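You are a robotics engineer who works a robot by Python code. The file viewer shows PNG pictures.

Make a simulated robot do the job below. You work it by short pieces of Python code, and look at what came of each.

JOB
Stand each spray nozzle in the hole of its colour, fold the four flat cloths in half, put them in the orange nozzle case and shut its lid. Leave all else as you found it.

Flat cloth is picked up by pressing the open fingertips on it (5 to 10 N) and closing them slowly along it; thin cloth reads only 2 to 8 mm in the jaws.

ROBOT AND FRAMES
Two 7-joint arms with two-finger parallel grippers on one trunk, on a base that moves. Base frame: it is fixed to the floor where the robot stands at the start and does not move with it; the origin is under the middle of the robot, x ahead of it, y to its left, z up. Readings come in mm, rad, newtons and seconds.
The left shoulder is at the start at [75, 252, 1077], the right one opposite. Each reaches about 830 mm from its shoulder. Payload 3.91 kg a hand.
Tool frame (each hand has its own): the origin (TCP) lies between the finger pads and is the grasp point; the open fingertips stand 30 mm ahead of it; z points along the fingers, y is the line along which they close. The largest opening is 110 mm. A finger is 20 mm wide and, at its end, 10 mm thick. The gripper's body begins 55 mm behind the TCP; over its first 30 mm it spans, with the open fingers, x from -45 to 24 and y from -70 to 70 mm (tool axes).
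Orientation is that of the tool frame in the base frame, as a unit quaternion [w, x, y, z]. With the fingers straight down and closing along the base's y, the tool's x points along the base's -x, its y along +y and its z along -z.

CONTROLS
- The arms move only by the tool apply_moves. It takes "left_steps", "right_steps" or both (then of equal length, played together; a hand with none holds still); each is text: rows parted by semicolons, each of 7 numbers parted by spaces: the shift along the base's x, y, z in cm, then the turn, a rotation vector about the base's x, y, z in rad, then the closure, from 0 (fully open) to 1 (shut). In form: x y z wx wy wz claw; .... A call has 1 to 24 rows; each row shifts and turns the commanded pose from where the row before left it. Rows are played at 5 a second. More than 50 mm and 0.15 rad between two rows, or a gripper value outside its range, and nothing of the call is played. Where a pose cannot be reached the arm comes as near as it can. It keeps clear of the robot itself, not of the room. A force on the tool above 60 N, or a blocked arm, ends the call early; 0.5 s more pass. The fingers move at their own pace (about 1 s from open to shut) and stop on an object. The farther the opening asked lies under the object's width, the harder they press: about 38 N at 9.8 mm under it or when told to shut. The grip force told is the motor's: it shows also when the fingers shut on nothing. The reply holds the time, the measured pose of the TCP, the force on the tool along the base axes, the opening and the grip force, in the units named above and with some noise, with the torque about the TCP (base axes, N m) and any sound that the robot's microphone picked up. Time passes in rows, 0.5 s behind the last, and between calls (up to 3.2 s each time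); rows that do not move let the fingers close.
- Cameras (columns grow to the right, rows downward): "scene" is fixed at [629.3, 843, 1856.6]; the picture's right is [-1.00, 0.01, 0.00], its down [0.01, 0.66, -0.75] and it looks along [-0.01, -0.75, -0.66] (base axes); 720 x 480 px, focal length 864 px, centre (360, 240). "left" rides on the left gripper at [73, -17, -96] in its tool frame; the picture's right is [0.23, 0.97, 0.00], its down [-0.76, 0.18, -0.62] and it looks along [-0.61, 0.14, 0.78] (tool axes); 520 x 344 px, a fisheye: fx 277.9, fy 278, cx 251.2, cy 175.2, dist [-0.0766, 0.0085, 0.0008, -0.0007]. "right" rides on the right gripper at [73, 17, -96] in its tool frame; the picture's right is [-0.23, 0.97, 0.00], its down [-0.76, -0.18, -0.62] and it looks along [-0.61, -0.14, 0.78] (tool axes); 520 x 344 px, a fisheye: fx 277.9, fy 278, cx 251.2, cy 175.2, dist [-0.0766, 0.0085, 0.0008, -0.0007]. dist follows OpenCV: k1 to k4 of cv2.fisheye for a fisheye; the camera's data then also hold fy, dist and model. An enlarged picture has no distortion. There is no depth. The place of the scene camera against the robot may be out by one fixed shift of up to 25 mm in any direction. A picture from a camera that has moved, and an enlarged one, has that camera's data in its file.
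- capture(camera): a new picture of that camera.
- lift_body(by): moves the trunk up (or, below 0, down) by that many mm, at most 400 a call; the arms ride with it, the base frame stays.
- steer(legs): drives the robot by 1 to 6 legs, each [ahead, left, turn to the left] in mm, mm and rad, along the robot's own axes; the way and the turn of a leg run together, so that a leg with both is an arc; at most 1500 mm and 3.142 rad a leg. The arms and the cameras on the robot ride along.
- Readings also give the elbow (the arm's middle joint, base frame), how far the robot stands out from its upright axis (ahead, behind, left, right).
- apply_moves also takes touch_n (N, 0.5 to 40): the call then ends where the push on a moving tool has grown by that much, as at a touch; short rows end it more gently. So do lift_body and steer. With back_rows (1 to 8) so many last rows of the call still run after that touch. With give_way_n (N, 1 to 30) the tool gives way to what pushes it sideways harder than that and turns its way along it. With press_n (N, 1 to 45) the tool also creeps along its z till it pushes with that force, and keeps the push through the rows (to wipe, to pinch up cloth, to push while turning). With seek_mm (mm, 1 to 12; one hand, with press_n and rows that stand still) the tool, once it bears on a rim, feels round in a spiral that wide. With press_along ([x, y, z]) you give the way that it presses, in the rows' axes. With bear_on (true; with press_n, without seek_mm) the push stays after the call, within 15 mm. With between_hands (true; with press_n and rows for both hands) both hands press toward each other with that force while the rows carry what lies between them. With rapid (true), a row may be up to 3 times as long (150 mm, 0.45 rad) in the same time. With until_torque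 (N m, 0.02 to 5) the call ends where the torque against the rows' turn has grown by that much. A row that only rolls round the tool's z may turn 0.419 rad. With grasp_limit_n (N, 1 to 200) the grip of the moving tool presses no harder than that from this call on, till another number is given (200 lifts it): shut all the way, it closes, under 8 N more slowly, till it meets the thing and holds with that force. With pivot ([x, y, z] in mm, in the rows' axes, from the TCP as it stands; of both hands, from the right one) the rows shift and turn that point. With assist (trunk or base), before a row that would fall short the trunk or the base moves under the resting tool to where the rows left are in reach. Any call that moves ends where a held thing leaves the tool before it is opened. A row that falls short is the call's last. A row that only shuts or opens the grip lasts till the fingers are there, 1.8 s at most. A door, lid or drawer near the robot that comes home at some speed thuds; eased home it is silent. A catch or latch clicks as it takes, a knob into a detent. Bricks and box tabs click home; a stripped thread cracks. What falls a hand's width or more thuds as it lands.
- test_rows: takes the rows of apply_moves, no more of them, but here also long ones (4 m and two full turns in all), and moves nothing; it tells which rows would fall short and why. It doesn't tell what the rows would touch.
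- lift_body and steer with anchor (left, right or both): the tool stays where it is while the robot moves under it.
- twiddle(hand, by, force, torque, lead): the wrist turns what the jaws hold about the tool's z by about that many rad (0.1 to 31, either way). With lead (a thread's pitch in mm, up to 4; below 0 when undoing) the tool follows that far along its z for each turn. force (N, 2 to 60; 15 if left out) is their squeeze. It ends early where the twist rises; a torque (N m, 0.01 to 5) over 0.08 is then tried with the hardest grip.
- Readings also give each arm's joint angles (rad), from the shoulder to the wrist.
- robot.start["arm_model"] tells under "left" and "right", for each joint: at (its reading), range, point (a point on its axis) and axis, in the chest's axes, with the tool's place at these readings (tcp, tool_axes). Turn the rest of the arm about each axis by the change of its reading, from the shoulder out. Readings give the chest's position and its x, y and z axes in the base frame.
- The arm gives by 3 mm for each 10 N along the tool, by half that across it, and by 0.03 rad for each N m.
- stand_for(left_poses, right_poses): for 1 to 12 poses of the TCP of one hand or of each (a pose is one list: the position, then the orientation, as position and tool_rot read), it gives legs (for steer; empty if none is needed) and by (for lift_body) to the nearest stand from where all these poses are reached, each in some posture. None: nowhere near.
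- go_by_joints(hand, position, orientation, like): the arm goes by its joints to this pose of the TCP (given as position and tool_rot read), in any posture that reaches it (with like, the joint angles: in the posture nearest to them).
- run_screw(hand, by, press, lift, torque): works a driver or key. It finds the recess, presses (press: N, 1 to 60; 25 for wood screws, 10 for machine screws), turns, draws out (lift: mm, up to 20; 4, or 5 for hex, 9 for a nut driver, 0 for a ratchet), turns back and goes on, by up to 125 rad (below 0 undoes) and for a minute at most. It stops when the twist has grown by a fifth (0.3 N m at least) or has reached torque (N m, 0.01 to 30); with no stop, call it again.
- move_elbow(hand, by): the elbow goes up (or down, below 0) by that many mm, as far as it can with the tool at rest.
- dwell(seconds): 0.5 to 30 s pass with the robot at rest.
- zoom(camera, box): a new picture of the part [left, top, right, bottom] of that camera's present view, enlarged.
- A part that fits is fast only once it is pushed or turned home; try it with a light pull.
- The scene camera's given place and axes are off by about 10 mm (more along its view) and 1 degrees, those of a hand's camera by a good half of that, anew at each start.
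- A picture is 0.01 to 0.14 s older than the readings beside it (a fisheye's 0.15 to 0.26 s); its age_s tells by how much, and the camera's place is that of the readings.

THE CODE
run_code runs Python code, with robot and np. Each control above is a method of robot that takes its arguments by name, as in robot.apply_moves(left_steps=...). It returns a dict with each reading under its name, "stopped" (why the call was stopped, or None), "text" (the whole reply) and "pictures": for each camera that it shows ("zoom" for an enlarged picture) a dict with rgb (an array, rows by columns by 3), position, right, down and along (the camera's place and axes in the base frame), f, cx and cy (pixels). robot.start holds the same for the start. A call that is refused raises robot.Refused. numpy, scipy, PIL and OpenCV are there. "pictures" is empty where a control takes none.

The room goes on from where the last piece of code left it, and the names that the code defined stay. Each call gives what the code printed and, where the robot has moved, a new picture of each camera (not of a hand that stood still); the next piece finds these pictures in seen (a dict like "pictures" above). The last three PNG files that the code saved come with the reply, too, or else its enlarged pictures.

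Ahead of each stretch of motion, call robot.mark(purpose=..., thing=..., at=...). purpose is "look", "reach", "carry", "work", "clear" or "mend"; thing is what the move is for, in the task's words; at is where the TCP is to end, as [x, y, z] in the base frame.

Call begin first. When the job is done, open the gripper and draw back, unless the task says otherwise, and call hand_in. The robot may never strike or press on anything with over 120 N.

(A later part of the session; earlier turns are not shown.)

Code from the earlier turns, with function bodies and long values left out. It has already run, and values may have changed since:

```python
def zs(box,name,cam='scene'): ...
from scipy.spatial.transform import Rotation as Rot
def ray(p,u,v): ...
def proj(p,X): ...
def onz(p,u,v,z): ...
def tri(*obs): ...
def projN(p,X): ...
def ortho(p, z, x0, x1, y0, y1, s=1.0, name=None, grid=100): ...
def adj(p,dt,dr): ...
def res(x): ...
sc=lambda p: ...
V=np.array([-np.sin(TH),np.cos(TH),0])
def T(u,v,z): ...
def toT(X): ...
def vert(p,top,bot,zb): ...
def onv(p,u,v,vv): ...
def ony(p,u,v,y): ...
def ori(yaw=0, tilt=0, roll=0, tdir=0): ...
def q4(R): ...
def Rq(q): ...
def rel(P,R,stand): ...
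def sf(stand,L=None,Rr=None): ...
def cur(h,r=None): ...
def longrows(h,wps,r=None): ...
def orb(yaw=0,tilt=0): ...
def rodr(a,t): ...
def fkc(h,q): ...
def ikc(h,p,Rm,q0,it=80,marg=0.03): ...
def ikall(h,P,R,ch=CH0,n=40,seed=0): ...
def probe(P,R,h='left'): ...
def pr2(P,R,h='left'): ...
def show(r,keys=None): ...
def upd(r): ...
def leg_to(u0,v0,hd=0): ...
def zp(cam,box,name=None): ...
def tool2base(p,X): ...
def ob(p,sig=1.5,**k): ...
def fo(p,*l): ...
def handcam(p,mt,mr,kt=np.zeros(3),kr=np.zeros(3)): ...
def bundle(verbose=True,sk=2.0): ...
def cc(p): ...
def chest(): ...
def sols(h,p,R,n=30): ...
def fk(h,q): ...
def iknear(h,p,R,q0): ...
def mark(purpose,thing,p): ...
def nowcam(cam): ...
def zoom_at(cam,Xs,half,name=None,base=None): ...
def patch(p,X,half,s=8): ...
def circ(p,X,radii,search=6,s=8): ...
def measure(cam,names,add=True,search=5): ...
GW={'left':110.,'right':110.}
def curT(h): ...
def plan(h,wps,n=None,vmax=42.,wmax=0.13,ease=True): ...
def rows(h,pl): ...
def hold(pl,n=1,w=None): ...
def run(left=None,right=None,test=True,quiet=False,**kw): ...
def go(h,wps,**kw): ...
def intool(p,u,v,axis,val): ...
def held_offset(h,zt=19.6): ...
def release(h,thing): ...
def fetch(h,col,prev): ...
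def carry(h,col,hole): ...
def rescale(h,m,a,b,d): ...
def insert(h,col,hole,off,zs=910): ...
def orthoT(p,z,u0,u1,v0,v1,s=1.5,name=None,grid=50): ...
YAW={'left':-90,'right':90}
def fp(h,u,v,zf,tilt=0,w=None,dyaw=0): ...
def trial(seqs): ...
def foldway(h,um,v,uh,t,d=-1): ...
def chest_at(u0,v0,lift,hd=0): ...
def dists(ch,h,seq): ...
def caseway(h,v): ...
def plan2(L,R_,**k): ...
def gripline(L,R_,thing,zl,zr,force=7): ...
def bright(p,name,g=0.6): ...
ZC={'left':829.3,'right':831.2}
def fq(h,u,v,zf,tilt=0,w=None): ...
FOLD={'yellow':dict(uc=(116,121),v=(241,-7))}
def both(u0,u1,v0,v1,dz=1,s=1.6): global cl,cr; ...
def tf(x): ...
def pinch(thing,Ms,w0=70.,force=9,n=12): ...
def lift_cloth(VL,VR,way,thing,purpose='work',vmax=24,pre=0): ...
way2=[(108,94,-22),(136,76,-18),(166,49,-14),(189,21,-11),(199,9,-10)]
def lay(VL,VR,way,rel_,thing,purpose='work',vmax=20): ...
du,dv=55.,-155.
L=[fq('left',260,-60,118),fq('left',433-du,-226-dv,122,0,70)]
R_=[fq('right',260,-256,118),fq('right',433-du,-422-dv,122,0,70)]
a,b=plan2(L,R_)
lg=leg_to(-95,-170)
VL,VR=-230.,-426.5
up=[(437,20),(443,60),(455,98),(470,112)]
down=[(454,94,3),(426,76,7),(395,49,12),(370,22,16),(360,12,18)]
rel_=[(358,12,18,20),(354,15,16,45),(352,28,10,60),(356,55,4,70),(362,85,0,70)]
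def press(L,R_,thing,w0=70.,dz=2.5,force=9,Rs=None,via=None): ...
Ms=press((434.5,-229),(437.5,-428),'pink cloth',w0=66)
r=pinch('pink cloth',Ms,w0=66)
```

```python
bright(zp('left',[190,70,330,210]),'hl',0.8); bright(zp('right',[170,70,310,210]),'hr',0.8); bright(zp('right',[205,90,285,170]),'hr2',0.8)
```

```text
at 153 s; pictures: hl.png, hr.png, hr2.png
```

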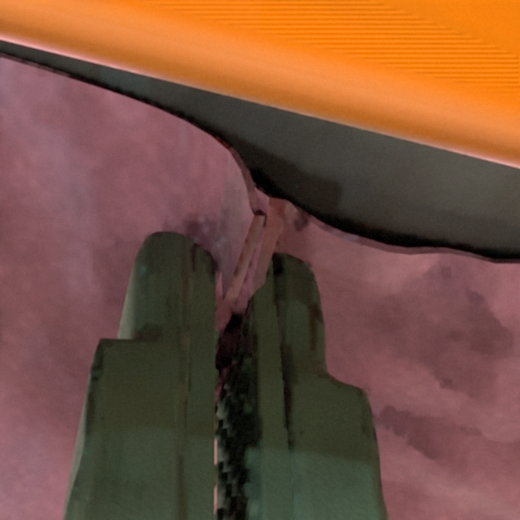

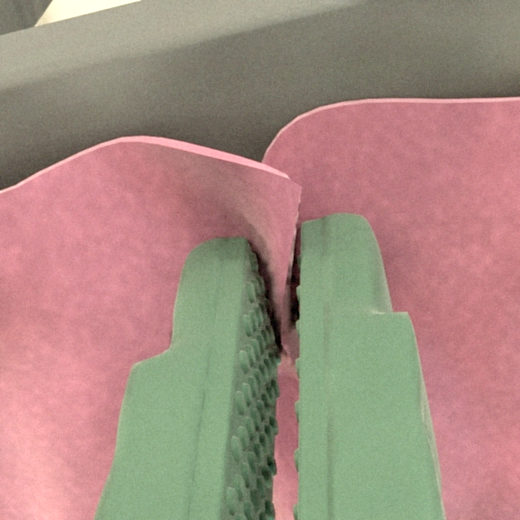

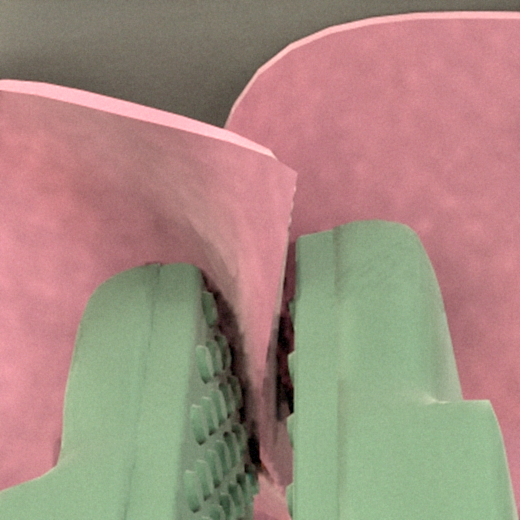

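```python
r=lift_cloth(VL,VR,[(437,20),(442,60),(452,100),(465,120)],'pink cloth',pre=2)
r=upd(robot.dwell(seconds=0.5))
bright(zp('left',[100,0,420,260]),'hl',0.8); bright(zp('right',[100,0,420,260]),'hr',0.8); bright(zp('scene',[170,90,330,200]),'s',0.8)
```

```text
left [ 461.4 -230.   945.7] err [-1.6 -0.  -3.6] F [ 0.2 -1.5 -0.1] w 3.2 gf 38.1 q [ 1.77 -0.14 -1.37  0.88  1.29 -1.63 -0.57]
right [ 467.8 -426.5  946.7] err [-0.2 -0.  -4.5] F [-0.5  1.6 -0.2] w 2.4 gf 38.2 q [ 1.8   0.71 -1.47  1.45  1.46 -1.56 -0.84]
t 154.9 None ["left joints allow a turn about the tool's z of: [2.443, -3.665]", "right joints allow a turn about the tool's z of: [3.84, -2.094]"]
at 156 s; pictures: scene, right, left, hl.png, hr.png, s.png
```

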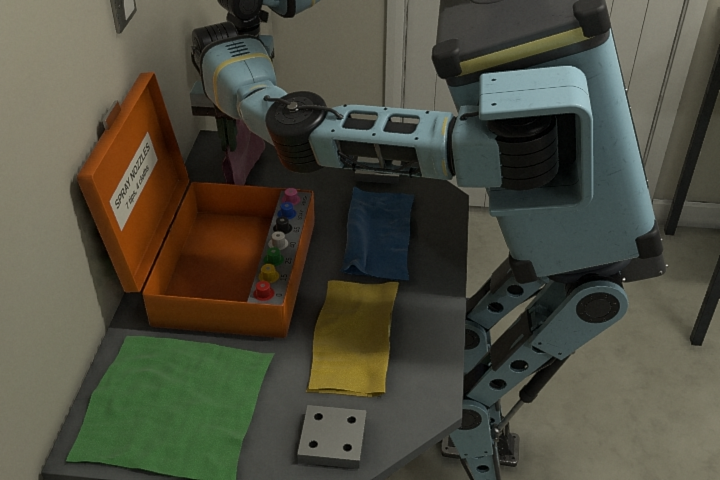

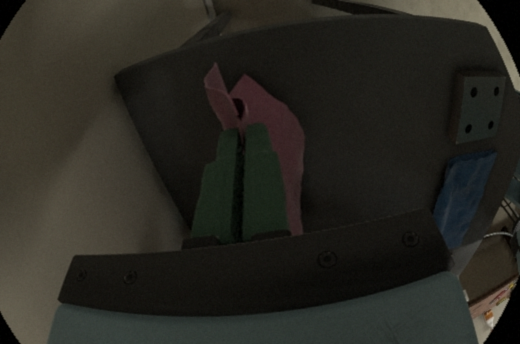

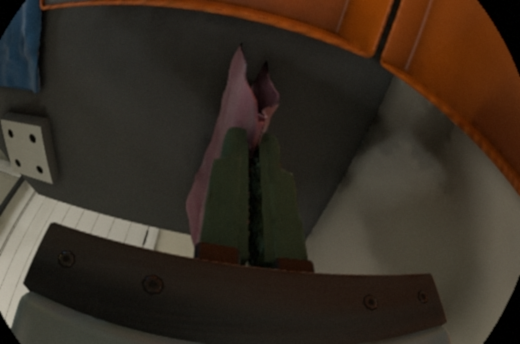

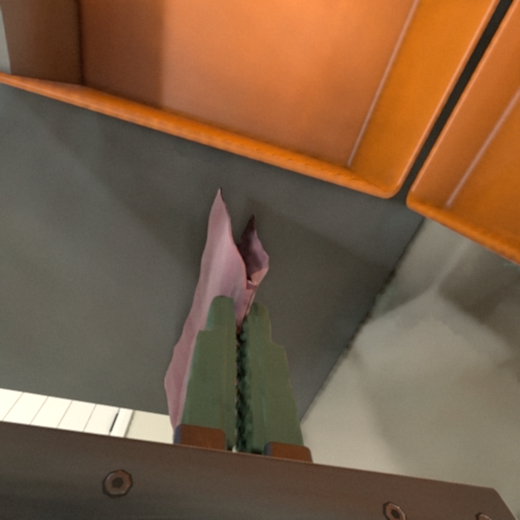

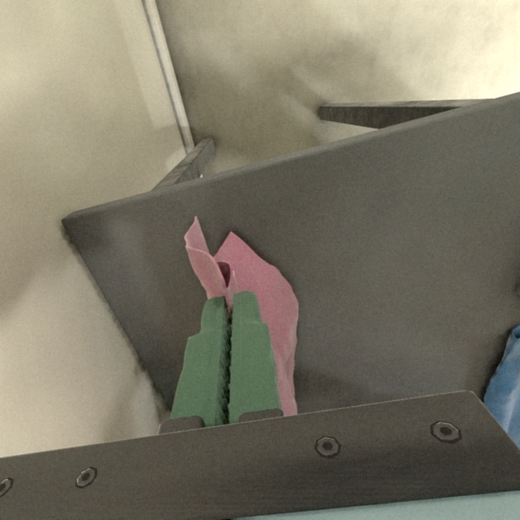

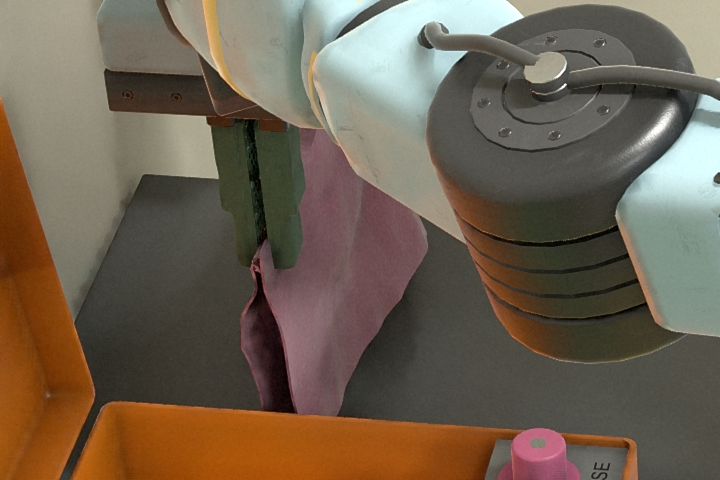

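```python
VL,VR=-231.5,-425.
way1=[(390,122,-3),(312,120,-6)]
way2=[(328,103,-6),(357,82,-7),(388,53,-8),(412,24,-9),(422,12,-10)]
rel_=[(424,12,-10,20),(428,14,-8,45),(430,28,-4,60),(426,55,0,70),(420,90,0,70)]
print(trial({'left':[fq('left',w[0],VL,*w[1:]) for w in way1+way2+rel_],'right':[fq('right',w[0],VR,*w[1:]) for w in way1+way2+rel_]}))
r=lift_cloth(VL,VR,way1,'pink cloth',vmax=28)
r=lay(VL,VR,way2,rel_,'pink cloth')
both(270,610,-480,-150,3)
bright(zp('scene',[170,90,330,200]),'s',0.8)
```

```text
every row is in reach
left [ 313.5 -230.8  948.6] err [ 0.3  0.7 -0.5] F [-0.1 -0.5  0. ] w 3.2 gf 38.3 q [ 1.67  0.03 -1.39  1.54  1.39 -1.74 -0.09]
right [ 317.6 -425.6  950.1] err [-0.5 -0.6 -0.9] F [ 0.2  1.  -0.2] w 2.4 gf 37.8 q [ 1.75  0.98 -1.46  2.03  1.54 -1.62 -0.54]
t 158.8 None ["left joints allow a turn about the tool's z of: [2.793, -3.142]", "right joints allow a turn about the tool's z of: [3.491, -2.443]"]
left [ 424.8 -232.   841.2] err [-0.4 -0.5  0.4] F [ 0.4  0.1 -0.1] w 3.2 gf 38.3 q [ 1.6  -0.2  -1.43  0.73  1.32 -1.56 -0.66]
right [ 430.4 -424.6  843.6] err [0.2 0.4 0.9] F [-0.2  0.3  1.5] w 2.4 gf 37.7 q [ 1.64  0.67 -1.53  1.36  1.48 -1.5  -0.88]
t 161.3 None ["left joints allow a turn about the tool's z of: [2.269, -3.665]", "right joints allow a turn about the tool's z of: [3.84, -2.094]"]
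left [ 418.4 -230.7  918.9] err [ 0.4  0.8 -0.4] F [ 0.1 -0.1  0.1] w 70.4 gf 0.0 q [ 1.71 -0.06 -1.43  1.14  1.29 -1.61 -0.39]
right [ 423.7 -425.7  920.5] err [ 0.7 -0.7 -0.7] F [-0.2 -0.2 -0.1] w 70.4 gf 0.0 q [ 1.73  0.81 -1.47  1.66  1.41 -1.52 -0.73]
t 162.9 None ["left joints allow a turn about the tool's z of: [2.618, -3.491]", "right joints allow a turn about the tool's z of: [3.665, -2.269]"]
at 163 s; pictures: scene, right, left, hl.png, o1.png, s.png
```

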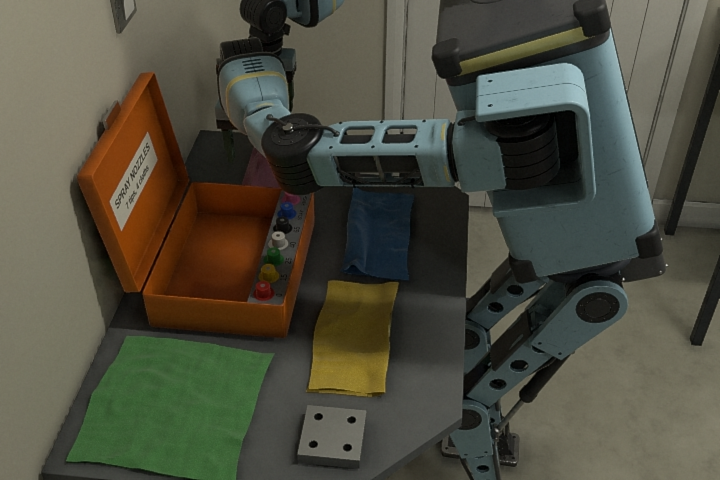

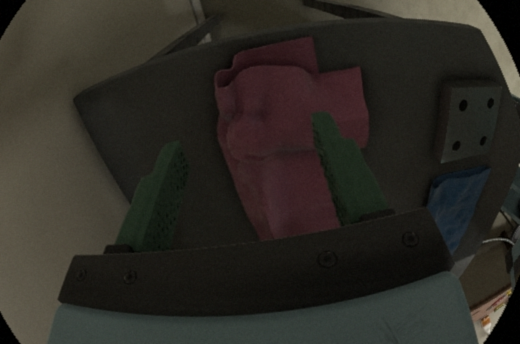

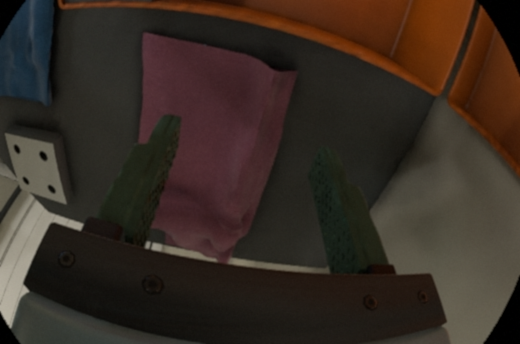

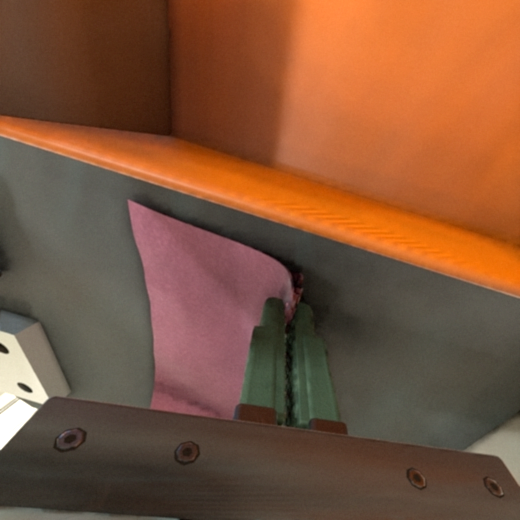

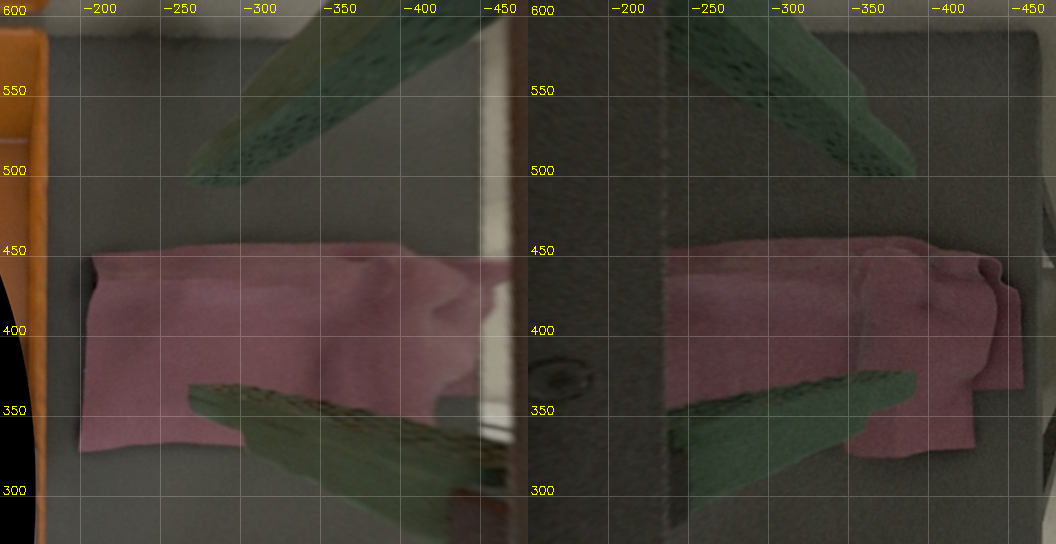

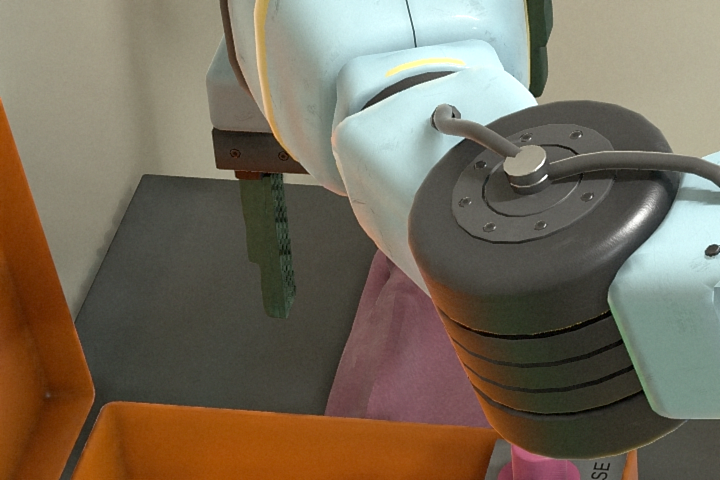

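```python
a=zp('right',[195,20,385,210]); bright(a,'hr',0.9)
b=zp('right',[200,35,290,125]); bright(b,'hr2',0.9)
c=zp('left',[130,160,290,290]); bright(c,'hl',0.9)
```

```text
at 163 s; pictures: hr.png, hr2.png, hl.png
```

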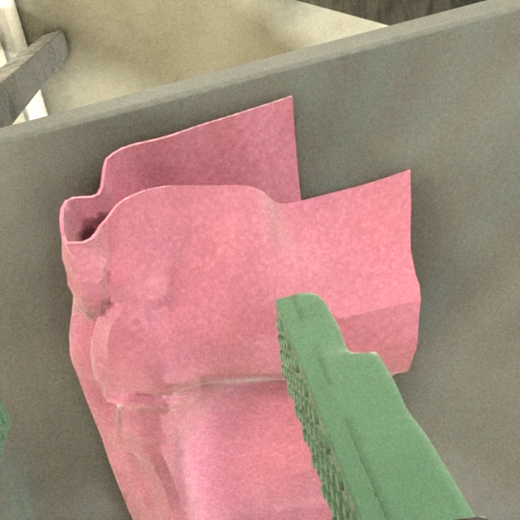

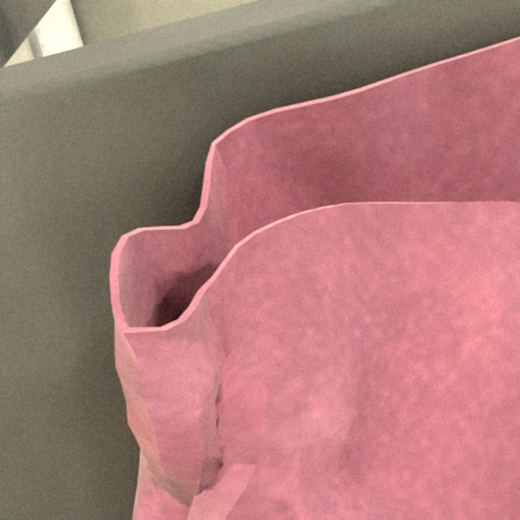

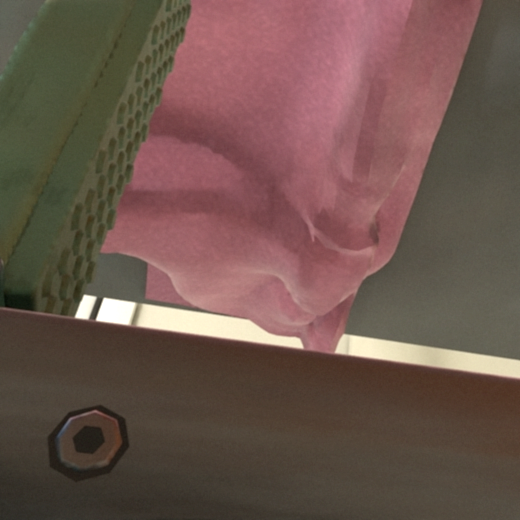

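```python
zt=802
for n,(u,v) in dict(bot_corner=(292,96),bot_edge=(200,127),bot_edge2=(108,157),cross=(301,200),top_corner=(410,169),top_e1=(420,300),top_e2=(408,370),tab1=(100,95),tab2=(450,10)).items(): print(n,toT(onz(cc(a),u,v,zt)))
print('loop top',[toT(tri((cc(a),72,241),(cc(c),300,335))[0])], 'top edge hump',toT(onz(cc(a),250,185,815)),toT(onz(cc(a),165,186,822)))
print(curT('left')[0],curT('right')[0])
```

```text
bot_corner [ 366.61 -458.89  802.  ]
bot_edge [ 396.36 -456.63  802.  ]
bot_edge2 [ 427.86 -454.53  802.  ]
cross [ 365.83 -426.05  802.  ]
top_corner [ 329.33 -428.15  802.  ]
top_e1 [ 323.27 -377.77  802.  ]
top_e2 [ 326.34 -345.86  802.  ]
tab1 [ 425.62 -472.68  802.  ]
tab2 [ 320.06 -470.87  802.  ]
loop top [array([ 436.74, -435.66,  818.67])] top edge hump [ 383.92 -439.    815.  ] [ 410.5  -446.75  822.  ]
[ 418.38 -230.72  918.9 ] [ 423.67 -425.68  920.5 ]
at 163 s; pictures: none, as the robot has not moved
```

```python
mark('mend','pink cloth',(340,-451,831))
L=[(np.array([388,-240,860.]),ori(-90),70),(np.array([388,-240,831.5]),ori(-90),70)]
R_=[(np.array([377,-451,862.]),ori(90),0),(np.array([376,-451,833.5]),ori(90),0)]
a,b=plan2(L,R_,vmax=18)
r=run(left=a,right=b)
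pL,RL=curT('left'); pR,RR=curT('right')
b=[(pR,RR,0.)]*4+[(pR+[-d,0,0],RR,0.) for d in(5,12,20,28,34,37)]
r=run(left=[(pL,RL,70.)]*len(b),right=b,press_n=4)
r=upd(robot.dwell(seconds=0.5))
both(270,610,-480,-150,3); a=zp('right',[60,40,400,260]); bright(a,'hr',0.9)
```

```text
left [ 388.4 -240.3  831.1] err [ 0.4 -0.3 -0.4] F [0.2 0.2 0.5] w 70.4 gf 0.1 q [ 1.58 -0.07 -1.53  1.14  1.2  -1.48 -0.36]
right [ 375.2 -451.   833.5] err [-0.8  0.   0. ] F [-0.2  0.2 -0.1] w 0.0 gf 30.0 q [ 1.58  0.92 -1.55  1.76  1.29 -1.35 -0.7 ]
t 164.7 None ["left joints allow a turn about the tool's z of: [2.618, -3.665]", "right joints allow a turn about the tool's z of: [3.84, -2.269]"]
left [ 388.  -240.2  828.3] err [-0.4  0.  -2.8] F [0.4 0.8 3.4] w 70.4 gf 0.2 q [ 1.57 -0.07 -1.53  1.13  1.2  -1.47 -0.36]
right [ 340.4 -450.6  831. ] err [ 2.2  0.4 -2.5] F [ 2.4 -0.4  3.5] w 0.0 gf 29.3 q [ 1.55  0.98 -1.55  1.9   1.24 -1.34 -0.62]
t 167.2 None ["left joints allow a turn about the tool's z of: [2.618, -3.665]", "right joints allow a turn about the tool's z of: [3.665, -2.443]"]
at 168 s; pictures: scene, right, left, o1.png, hr.png
```

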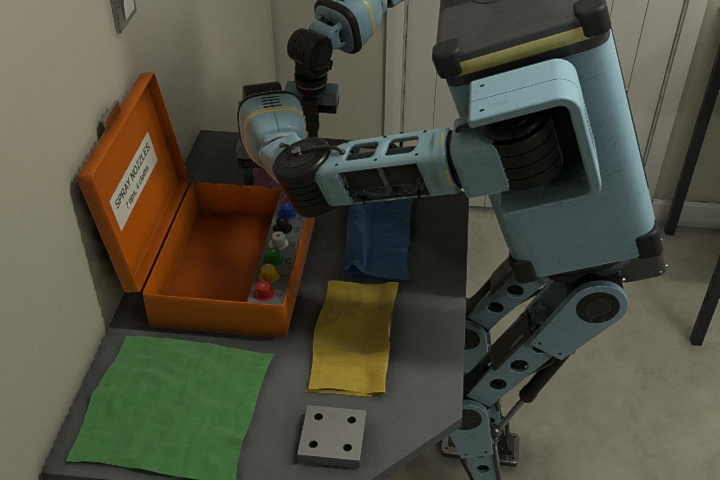

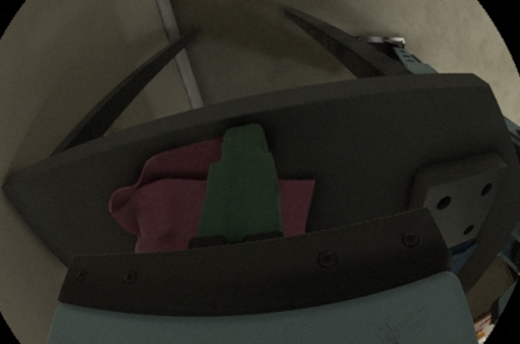

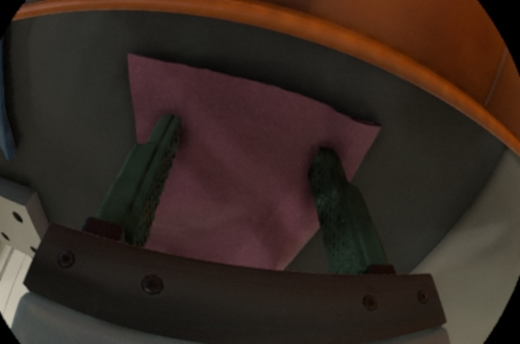

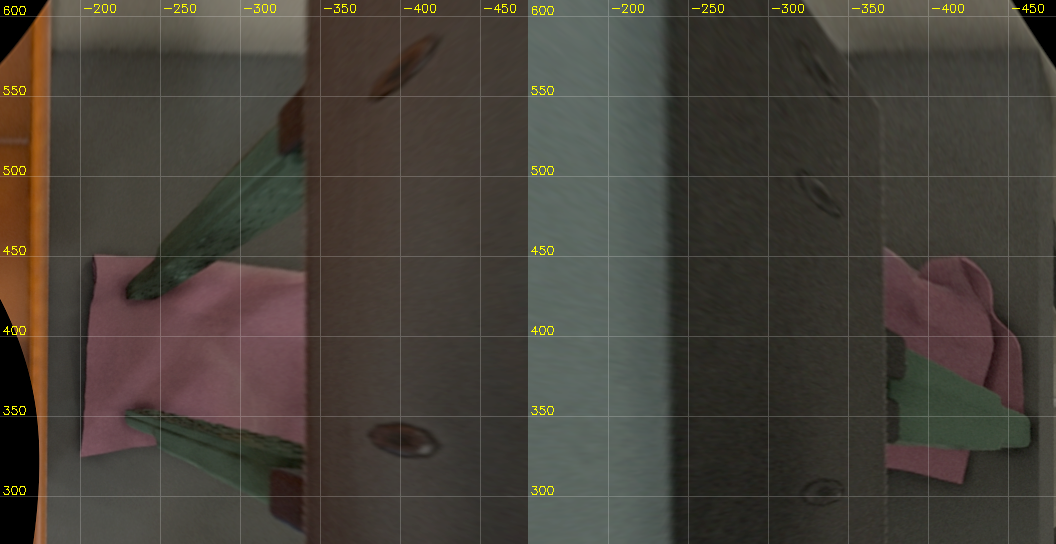

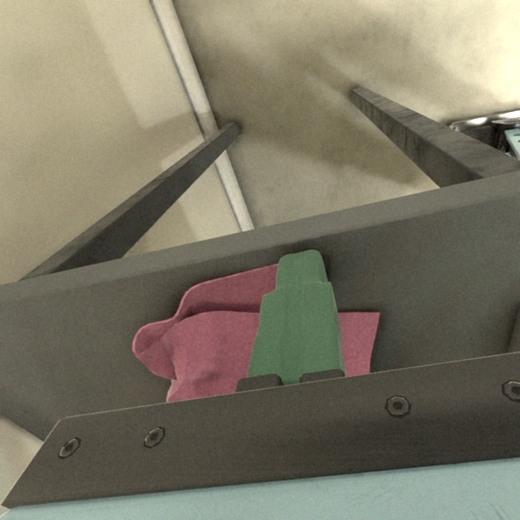

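```python
print('top corner',toT(onz(cc(a),380,312,802)))
pR,RR=curT('right')
mark('mend','pink cloth',(326,-444,831))
r=go('right',[(pR+[0,0,14],ori(90),0),(np.array([320,-412,846.]),ori(90),0),(np.array([318,-408,834.]),ori(90),0)],vmax=14)
pR,RR=curT('right')
b=[(pR,RR,0.)]*3+[(pR+[d*0.22,-d,0],RR,0.) for d in(5,12,20,28,34,37)]
r=run(right=b,press_n=3.5)
r=upd(robot.dwell(seconds=0.5)); show(r)
both(270,610,-480,-150,3); a=zp('right',[60,40,400,260]); bright(a,'hr',0.9)
```

```text
top corner [ 307.4  -418.04  802.  ]
right [ 315.9 -408.4  832.1] err [-2.1 -0.4 -1.9] F [-0.1 -0.1  0.2] w 0.0 gf 29.5 q [ 1.53  0.92 -1.55  1.98  1.21 -1.39 -0.47]
t 169.3 None ["right joints allow a turn about the tool's z of: [3.84, -2.618]"]
right [ 323.7 -443.9  830.9] err [-0.3  1.5 -1.2] F [-0.5  3.   4.3] w 0.0 gf 30.0 q [ 1.52  1.   -1.54  1.95  1.23 -1.36 -0.58]
t 171.6 None ["right joints allow a turn about the tool's z of: [3.665, -2.443]"]
left T [ 387.9 -240.2  828.4] F [1.1, -0.1, 3.4] M [-0.04, 0.05, 0.0] w 70.4 gf 0.0 q [1.571, -0.072, -1.534, 1.133, 1.199, -1.47, -0.36]
right T [ 323.8 -444.1  830.8] F [-0.3, 3.3, 4.6] M [0.12, -0.01, 0.03] w 0.0 gf 29.5 q [1.518, 0.997, -1.536, 1.951, 1.232, -1.356, -0.583]
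t 172.1 stopped None base [282.4, -387.4, -0.138] chest [314.4, -392.6, 1189.6]
at 172 s; pictures: scene, right, o1.png, hr.png
```

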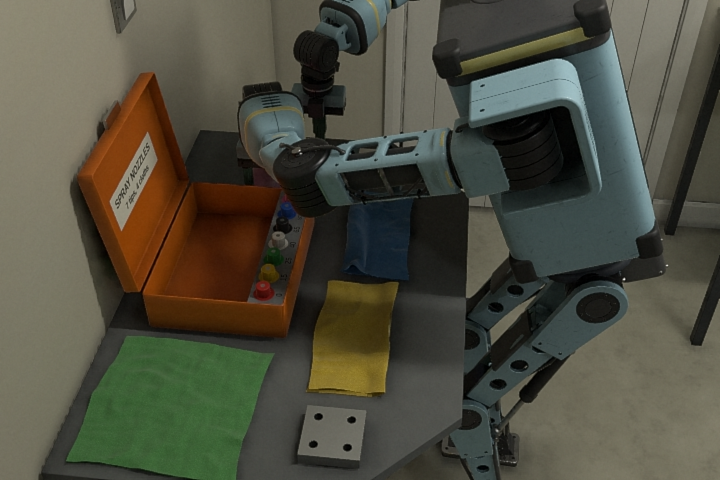

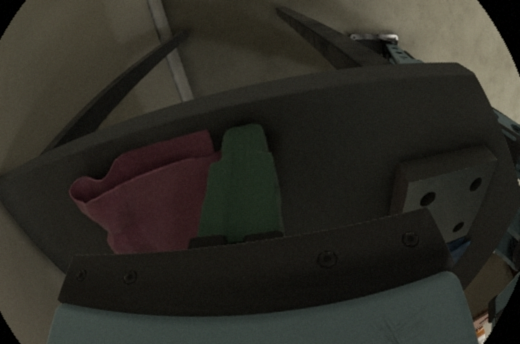

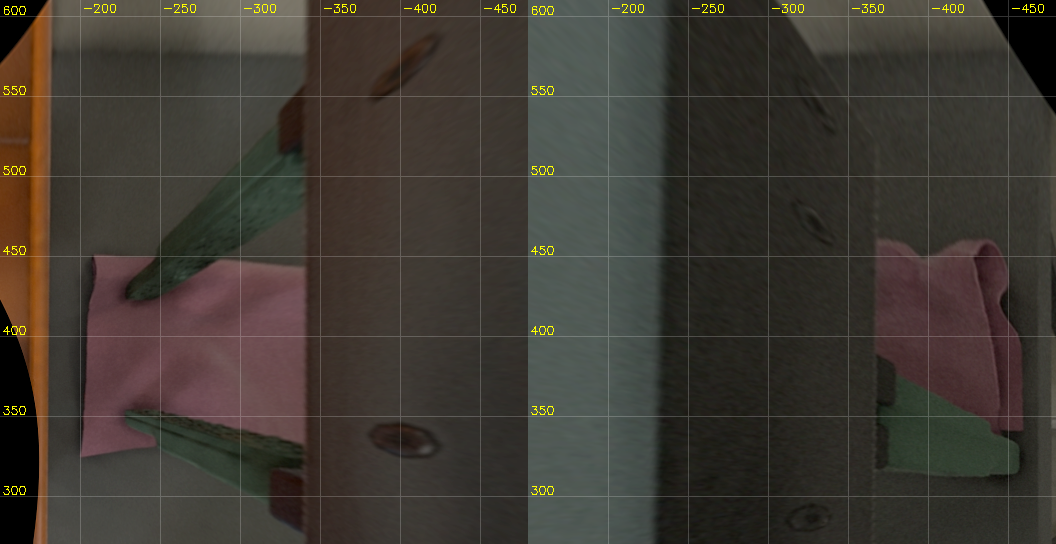

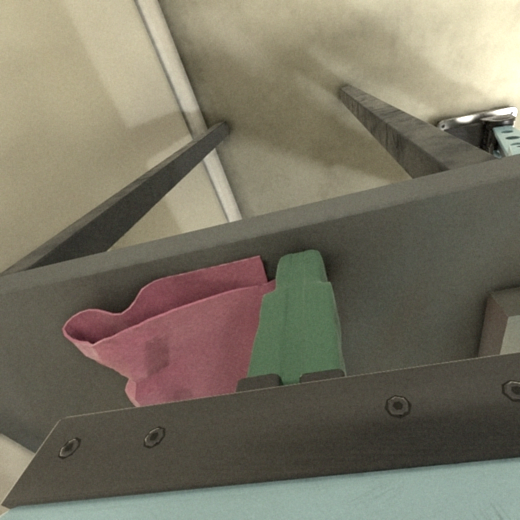

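```python
mark('clear','pink cloth',(400,-230,945))
L=[(curT('left')[0]+[0,0,25],ori(-90),70),(np.array([395,-232,945.]),ori(-90),70)]
R_=[(curT('right')[0]+[0,0,25],ori(90),10),(np.array([395,-428,945.]),ori(90),70)]
a,b=plan2(L,R_,vmax=30)
r=run(left=hold(a),right=hold(b))
both(270,610,-480,-150,3); a=zp('right',[165,20,385,240]); bright(a,'hr',0.9); c=zp('left',[130,130,330,270]); bright(c,'hl',0.9)
```

```text
left [ 394.3 -232.1  944.1] err [-0.7 -0.1 -0.9] F [0.4 0.3 0.2] w 70.4 gf 0.1 q [ 1.74 -0.02 -1.42  1.27  1.32 -1.66 -0.3 ]
right [ 395.3 -428.9  943.8] err [ 0.3 -0.9 -1.2] F [-0.1 -0.4 -0.3] w 70.4 gf 0.1 q [ 1.74  0.88 -1.44  1.79  1.44 -1.58 -0.66]
t 173.9 None ["left joints allow a turn about the tool's z of: [2.618, -3.491]", "right joints allow a turn about the tool's z of: [3.665, -2.269]"]
at 174 s; pictures: scene, right, left, o1.png, hr.png, hl.png
```

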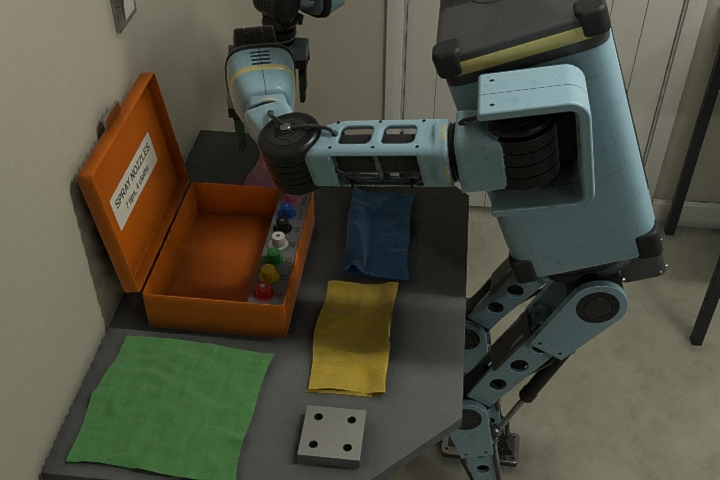

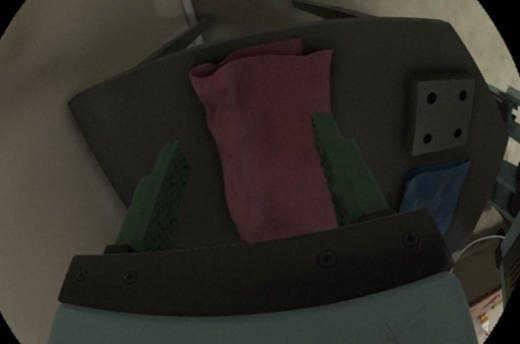

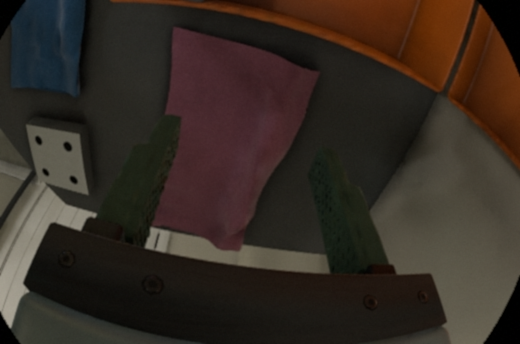

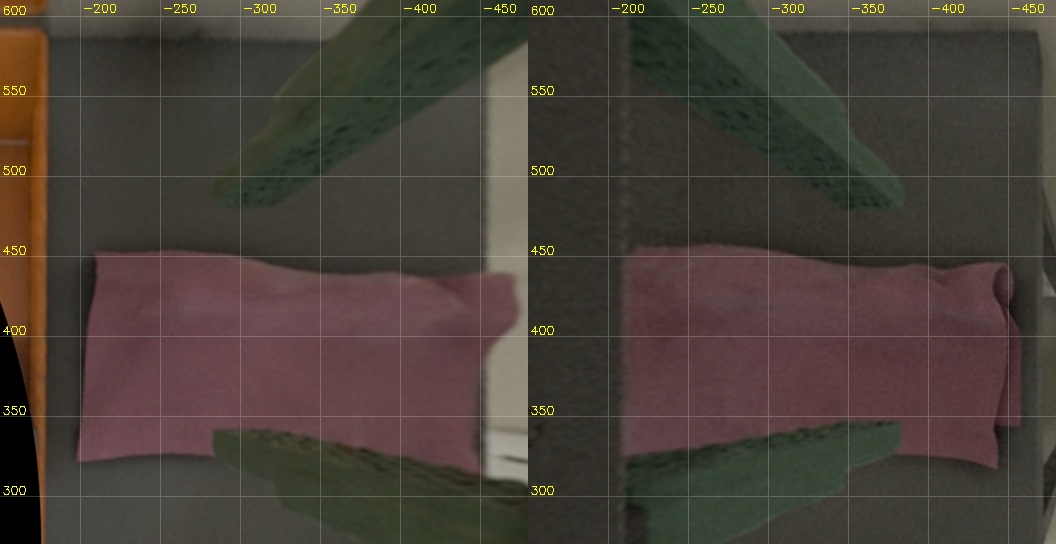

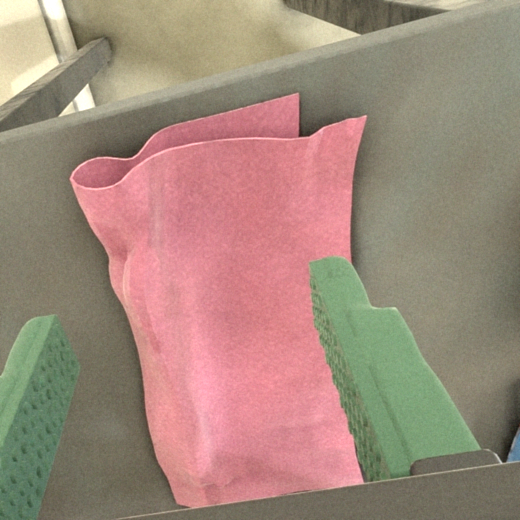

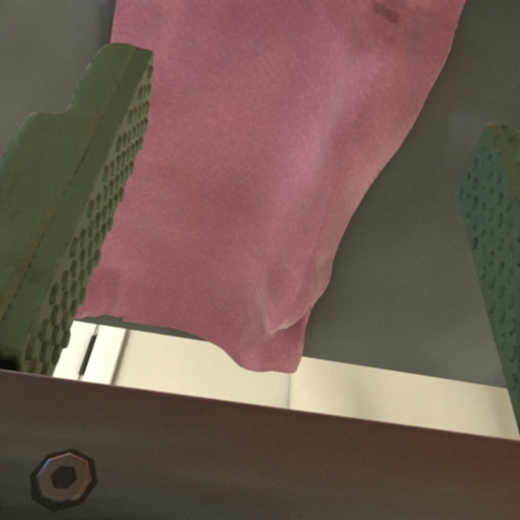

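```python
FOLD['pink']=dict(uc=(452,442),v=(-207,-450))
mark('reach','green cloth',(440,396,944))
lg=leg_to(-95,150); print(lg)
r=upd(robot.steer(legs=[lg])); show(r)
L=[(np.array([438,398,935.]),ori(-90),60)]; R_=[(np.array([420,60,950.]),ori(90),60),(np.array([437,200,937.]),ori(90),60)]
a,b=plan2(L,R_)
r=run(left=hold(a,2),right=hold(b,2))
both(270,610,130,460)
```

```text
[5.744599655188153, 310.846617090268, -0.0016263401595463522]
left T [400.9  72.7 943.7] F [0.7, -0.1, 0.4] M [0.01, 0.11, 0.0] w 70.4 gf 0.0 q [1.735, -0.023, -1.415, 1.274, 1.316, -1.658, -0.297]
right T [ 401.9 -123.5  943.5] F [-0.1, 0.0, 0.0] M [-0.01, -0.01, -0.01] w 70.4 gf 0.0 q [1.744, 0.876, -1.436, 1.787, 1.435, -1.576, -0.665]
t 177.3 stopped None base [330.4, -89.4, -0.14] chest [363.2, -92.7, 1189.6]
left [438.1 399.3 935.5] err [0.1 1.3 0.5] F [0.6 0.3 0. ] w 61.2 gf 0.0 q [ 1.68  0.77 -1.35  1.62  1.38 -1.61 -0.74]
right [436.6 199.5 937. ] err [-0.4 -0.5  0. ] F [-0.1 -0.2  0.2] w 59.6 gf 0.1 q [ 1.78 -0.03 -1.48  1.13  1.38 -1.58 -0.42]
t 179.6 None ["left joints allow a turn about the tool's z of: [2.269, -3.84]", "right joints allow a turn about the tool's z of: [3.491, -2.443]"]
at 180 s; pictures: scene, right, left, o1.png
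```

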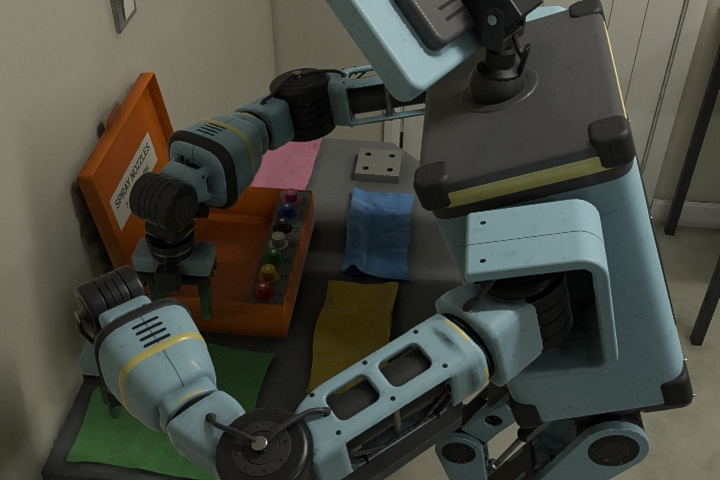

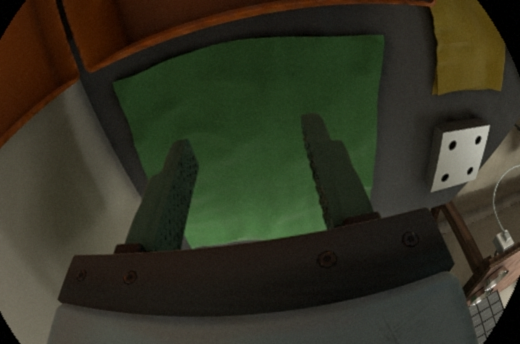

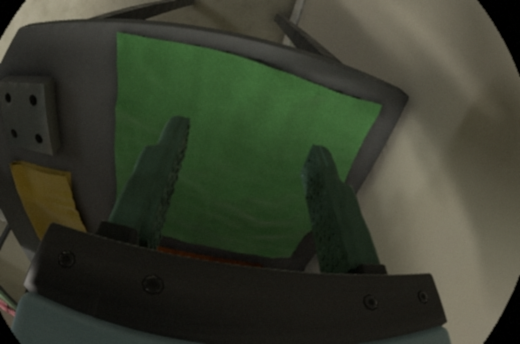

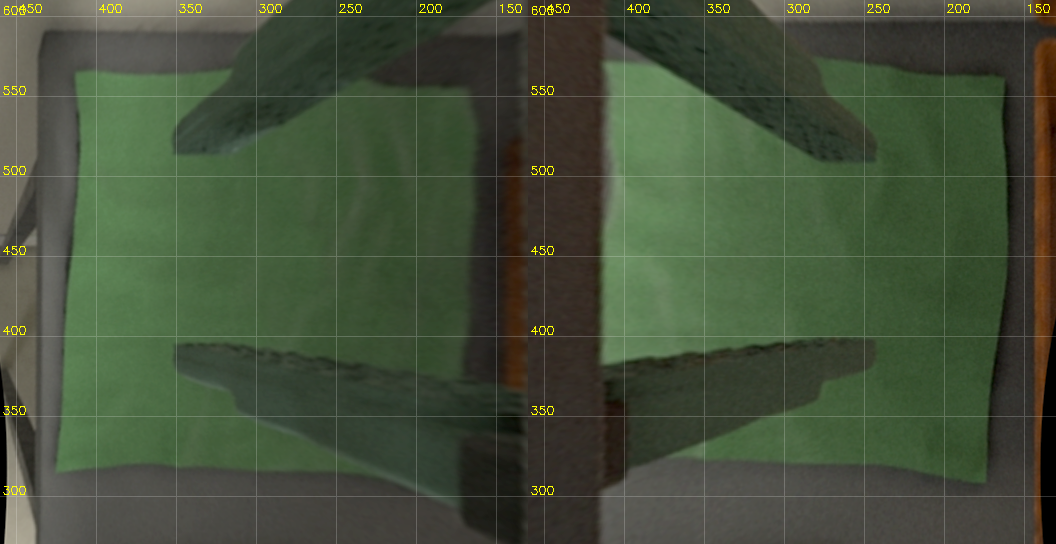

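```python
ZC['left']=828.8
Rs={h:ori(YAW[h]-2.5) for h in YAW}
Ms=press((442,387),(437.5,194),'green cloth',w0=60,Rs=Rs,force=8)
def pinch_part(thing,Ms,ws,force=8,**kw):
    mark('work',thing,curT('left')[0]); pls={}
    for h in YAW:
        p,R=curT(h)
        if Ms: R=Rot.from_rotvec(V*float(np.clip(Ms[h][1]*0.02,-0.008,0.008)))*R
        pls[h]=[(p,R,float(w)) for w in ws]
    return run(**pls,press_n=force,**kw)
r=pinch_part('green cloth',Ms,[56,52,48,44,40,36,36],bear_on=True)
bright(zp('left',[150,50,350,230]),'hl',0.9); bright(zp('right',[150,50,350,230]),'hr',0.9)
```

```text
left [441.4 386.5 826.2] F [-1.1  1.9 10.6] M [ 0.09  0.11 -0.01] None
right [437.5 194.8 831.2] F [-0.2 -0.9  8.5] M [-0.07 -0.08 -0.02] None
left [441.7 386.2 826.5] err [ 0.3 -0.3  0.3] F [-1.1  0.4  2. ] w 35.6 gf 0.1 q [ 1.52  0.68 -1.4   1.48  1.24 -1.44 -0.82]
right [437.7 195.9 831.2] err [0.1 1.1 0. ] F [-1.3 -0.8  1.6] w 35.6 gf 0.0 q [ 1.63 -0.07 -1.57  0.99  1.28 -1.42 -0.45]
t 185.2 stopped in row 7 (left hand): the held thing left the tool; the commanded pose is now the measured one ["left joints allow a turn about the tool's z of: [2.094, -4.887]", "right joints allow a turn about the tool's z of: [3.84, -2.443]", 'stopped in row 7 (left hand): the held thing left the tool; the commanded pose is now the measured one']
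at 185 s; pictures: scene, right, left, hl.png, hr.png
```

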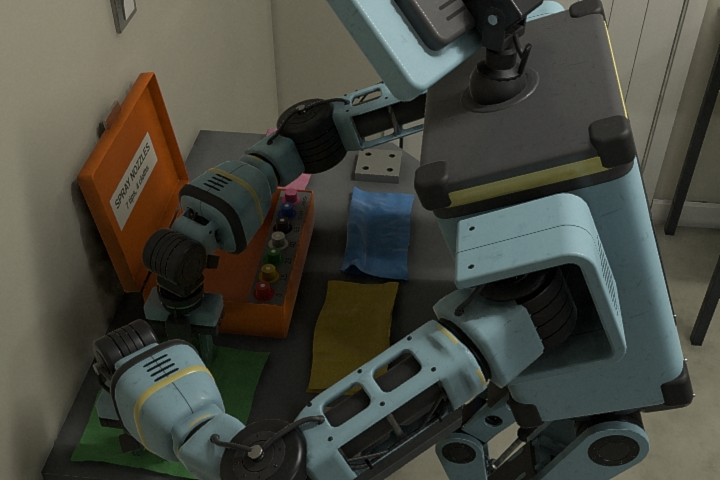

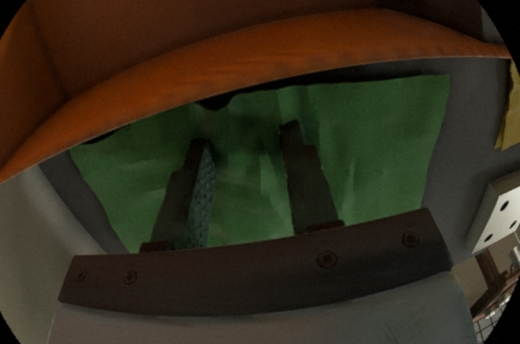

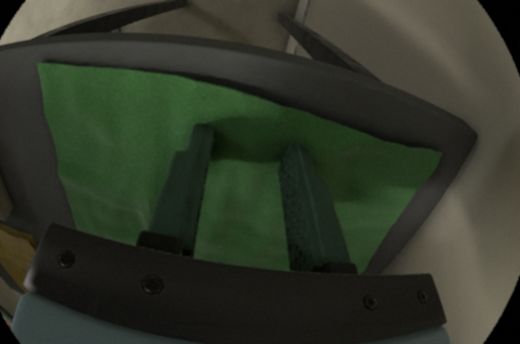

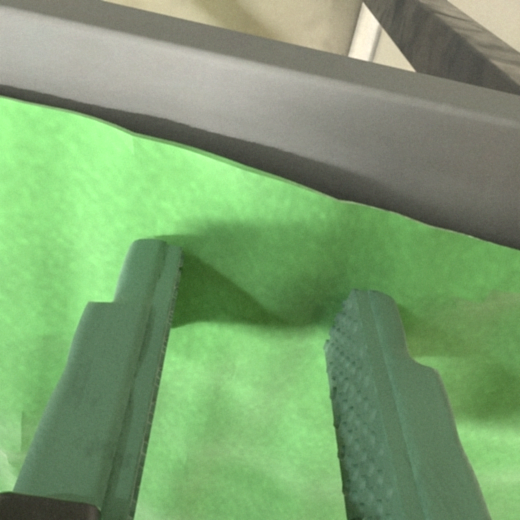

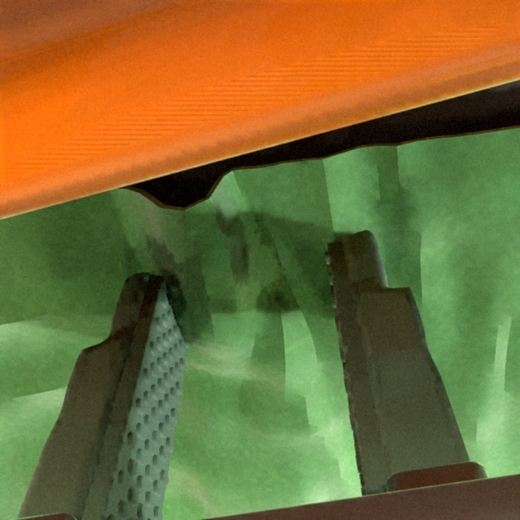

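```python
mark('mend','green cloth',(440,194,831))
GW['left']=GW['right']=35.6
pls={}
for h,(u,v,dz) in(('left',(442,387,9)),('right',(440,194,4))):
    p,R=curT(h); q=np.array([u,v,p[2]+dz]); pls[h]=[(q,Rs[h],GW[h]),(q,Rs[h],68.),(q-[0,0,2],Rs[h],68.)]
r0=run(**pls,quiet=True)
r=upd(robot.dwell(seconds=0.5))
both(270,610,130,460); bright(zp('right',[120,50,380,230]),'hr',0.9)
```

```text
at 187 s; pictures: scene, right, left, o1.png, hr.png
```

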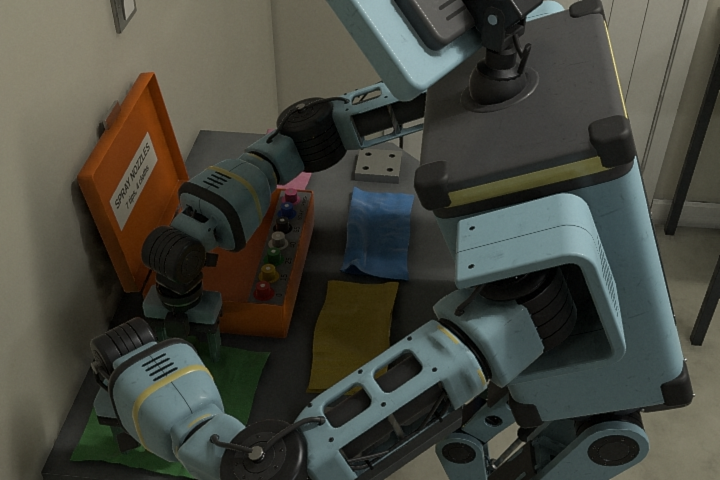

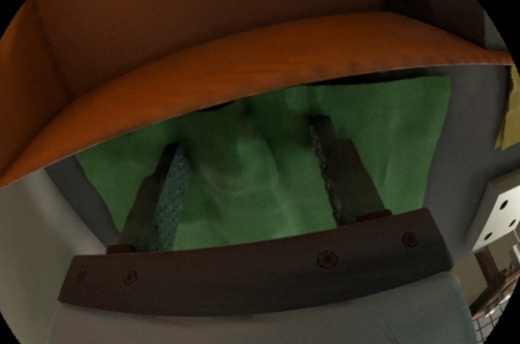

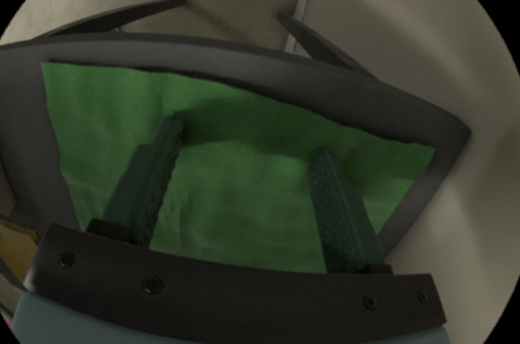

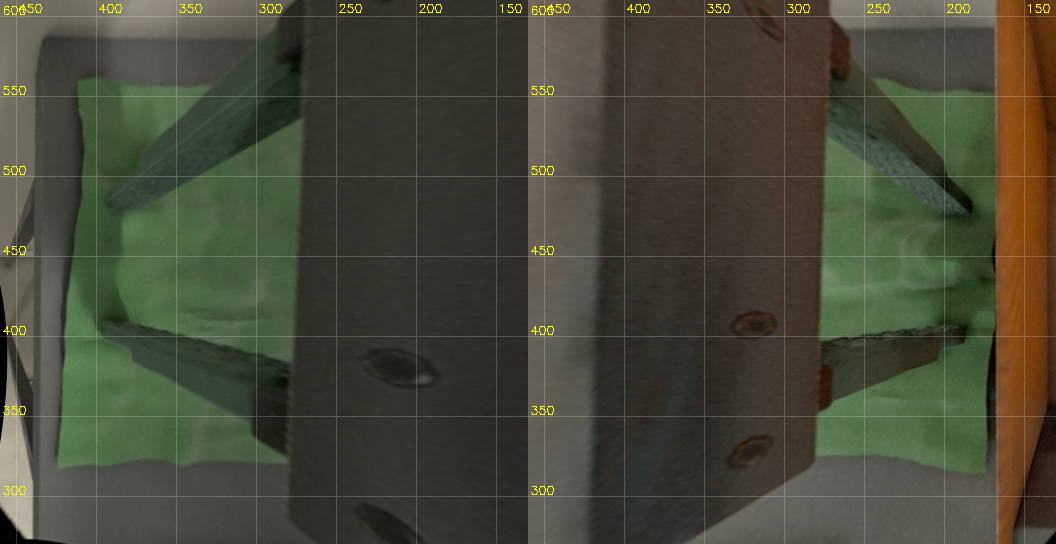

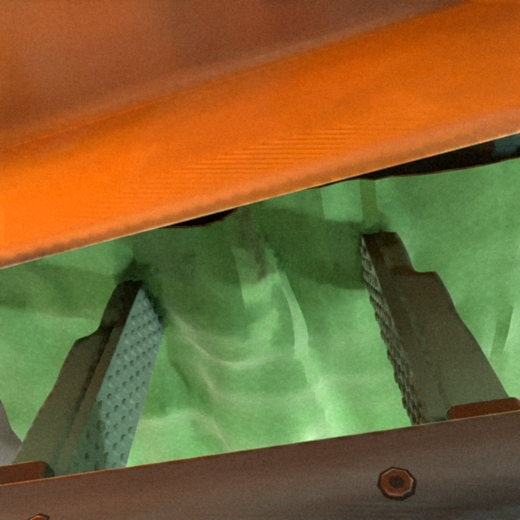

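```python
mark('work','green cloth',(438,194,831))
p,R=curT('right'); p=np.array([438,194.5,p[2]])
r=run(right=[(p,Rs['right'],68.)]*4,press_n=8,bear_on=True)
p,R=curT('right')
r=run(right=[(p,R,float(w)) for w in(64,60,56,52,48,44,40,36,32,28,28)],press_n=8,bear_on=True)
both(270,610,130,460); bright(zp('right',[120,50,380,230]),'hr',0.9); bright(zp('left',[120,50,380,270]),'hl',0.9)
```

```text
right [439.8 194.4 831.1] err [ 1.8 -0.1 -1.8] F [ 2.5 -0.4  8.3] w 68.0 gf 0.4 q [ 1.63 -0.06 -1.57  0.99  1.28 -1.42 -0.45]
t 188.1 None ["right joints allow a turn about the tool's z of: [3.665, -2.443]"]
right [439.5 195.5 831.5] err [-0.4  1.1  0.4] F [-0.4 -0.3  0.5] w 26.4 gf 0.2 q [ 1.63 -0.07 -1.56  0.99  1.28 -1.42 -0.44]
t 192.8 stopped in row 11 (right hand): the held thing left the tool; the commanded pose is now the measured one ["right joints allow a turn about the tool's z of: [3.665, -2.443]", 'stopped in row 11 (right hand): the held thing left the tool; the commanded pose is now the measured one']
at 193 s; pictures: scene, right, o1.png, hr.png, hl.png
```

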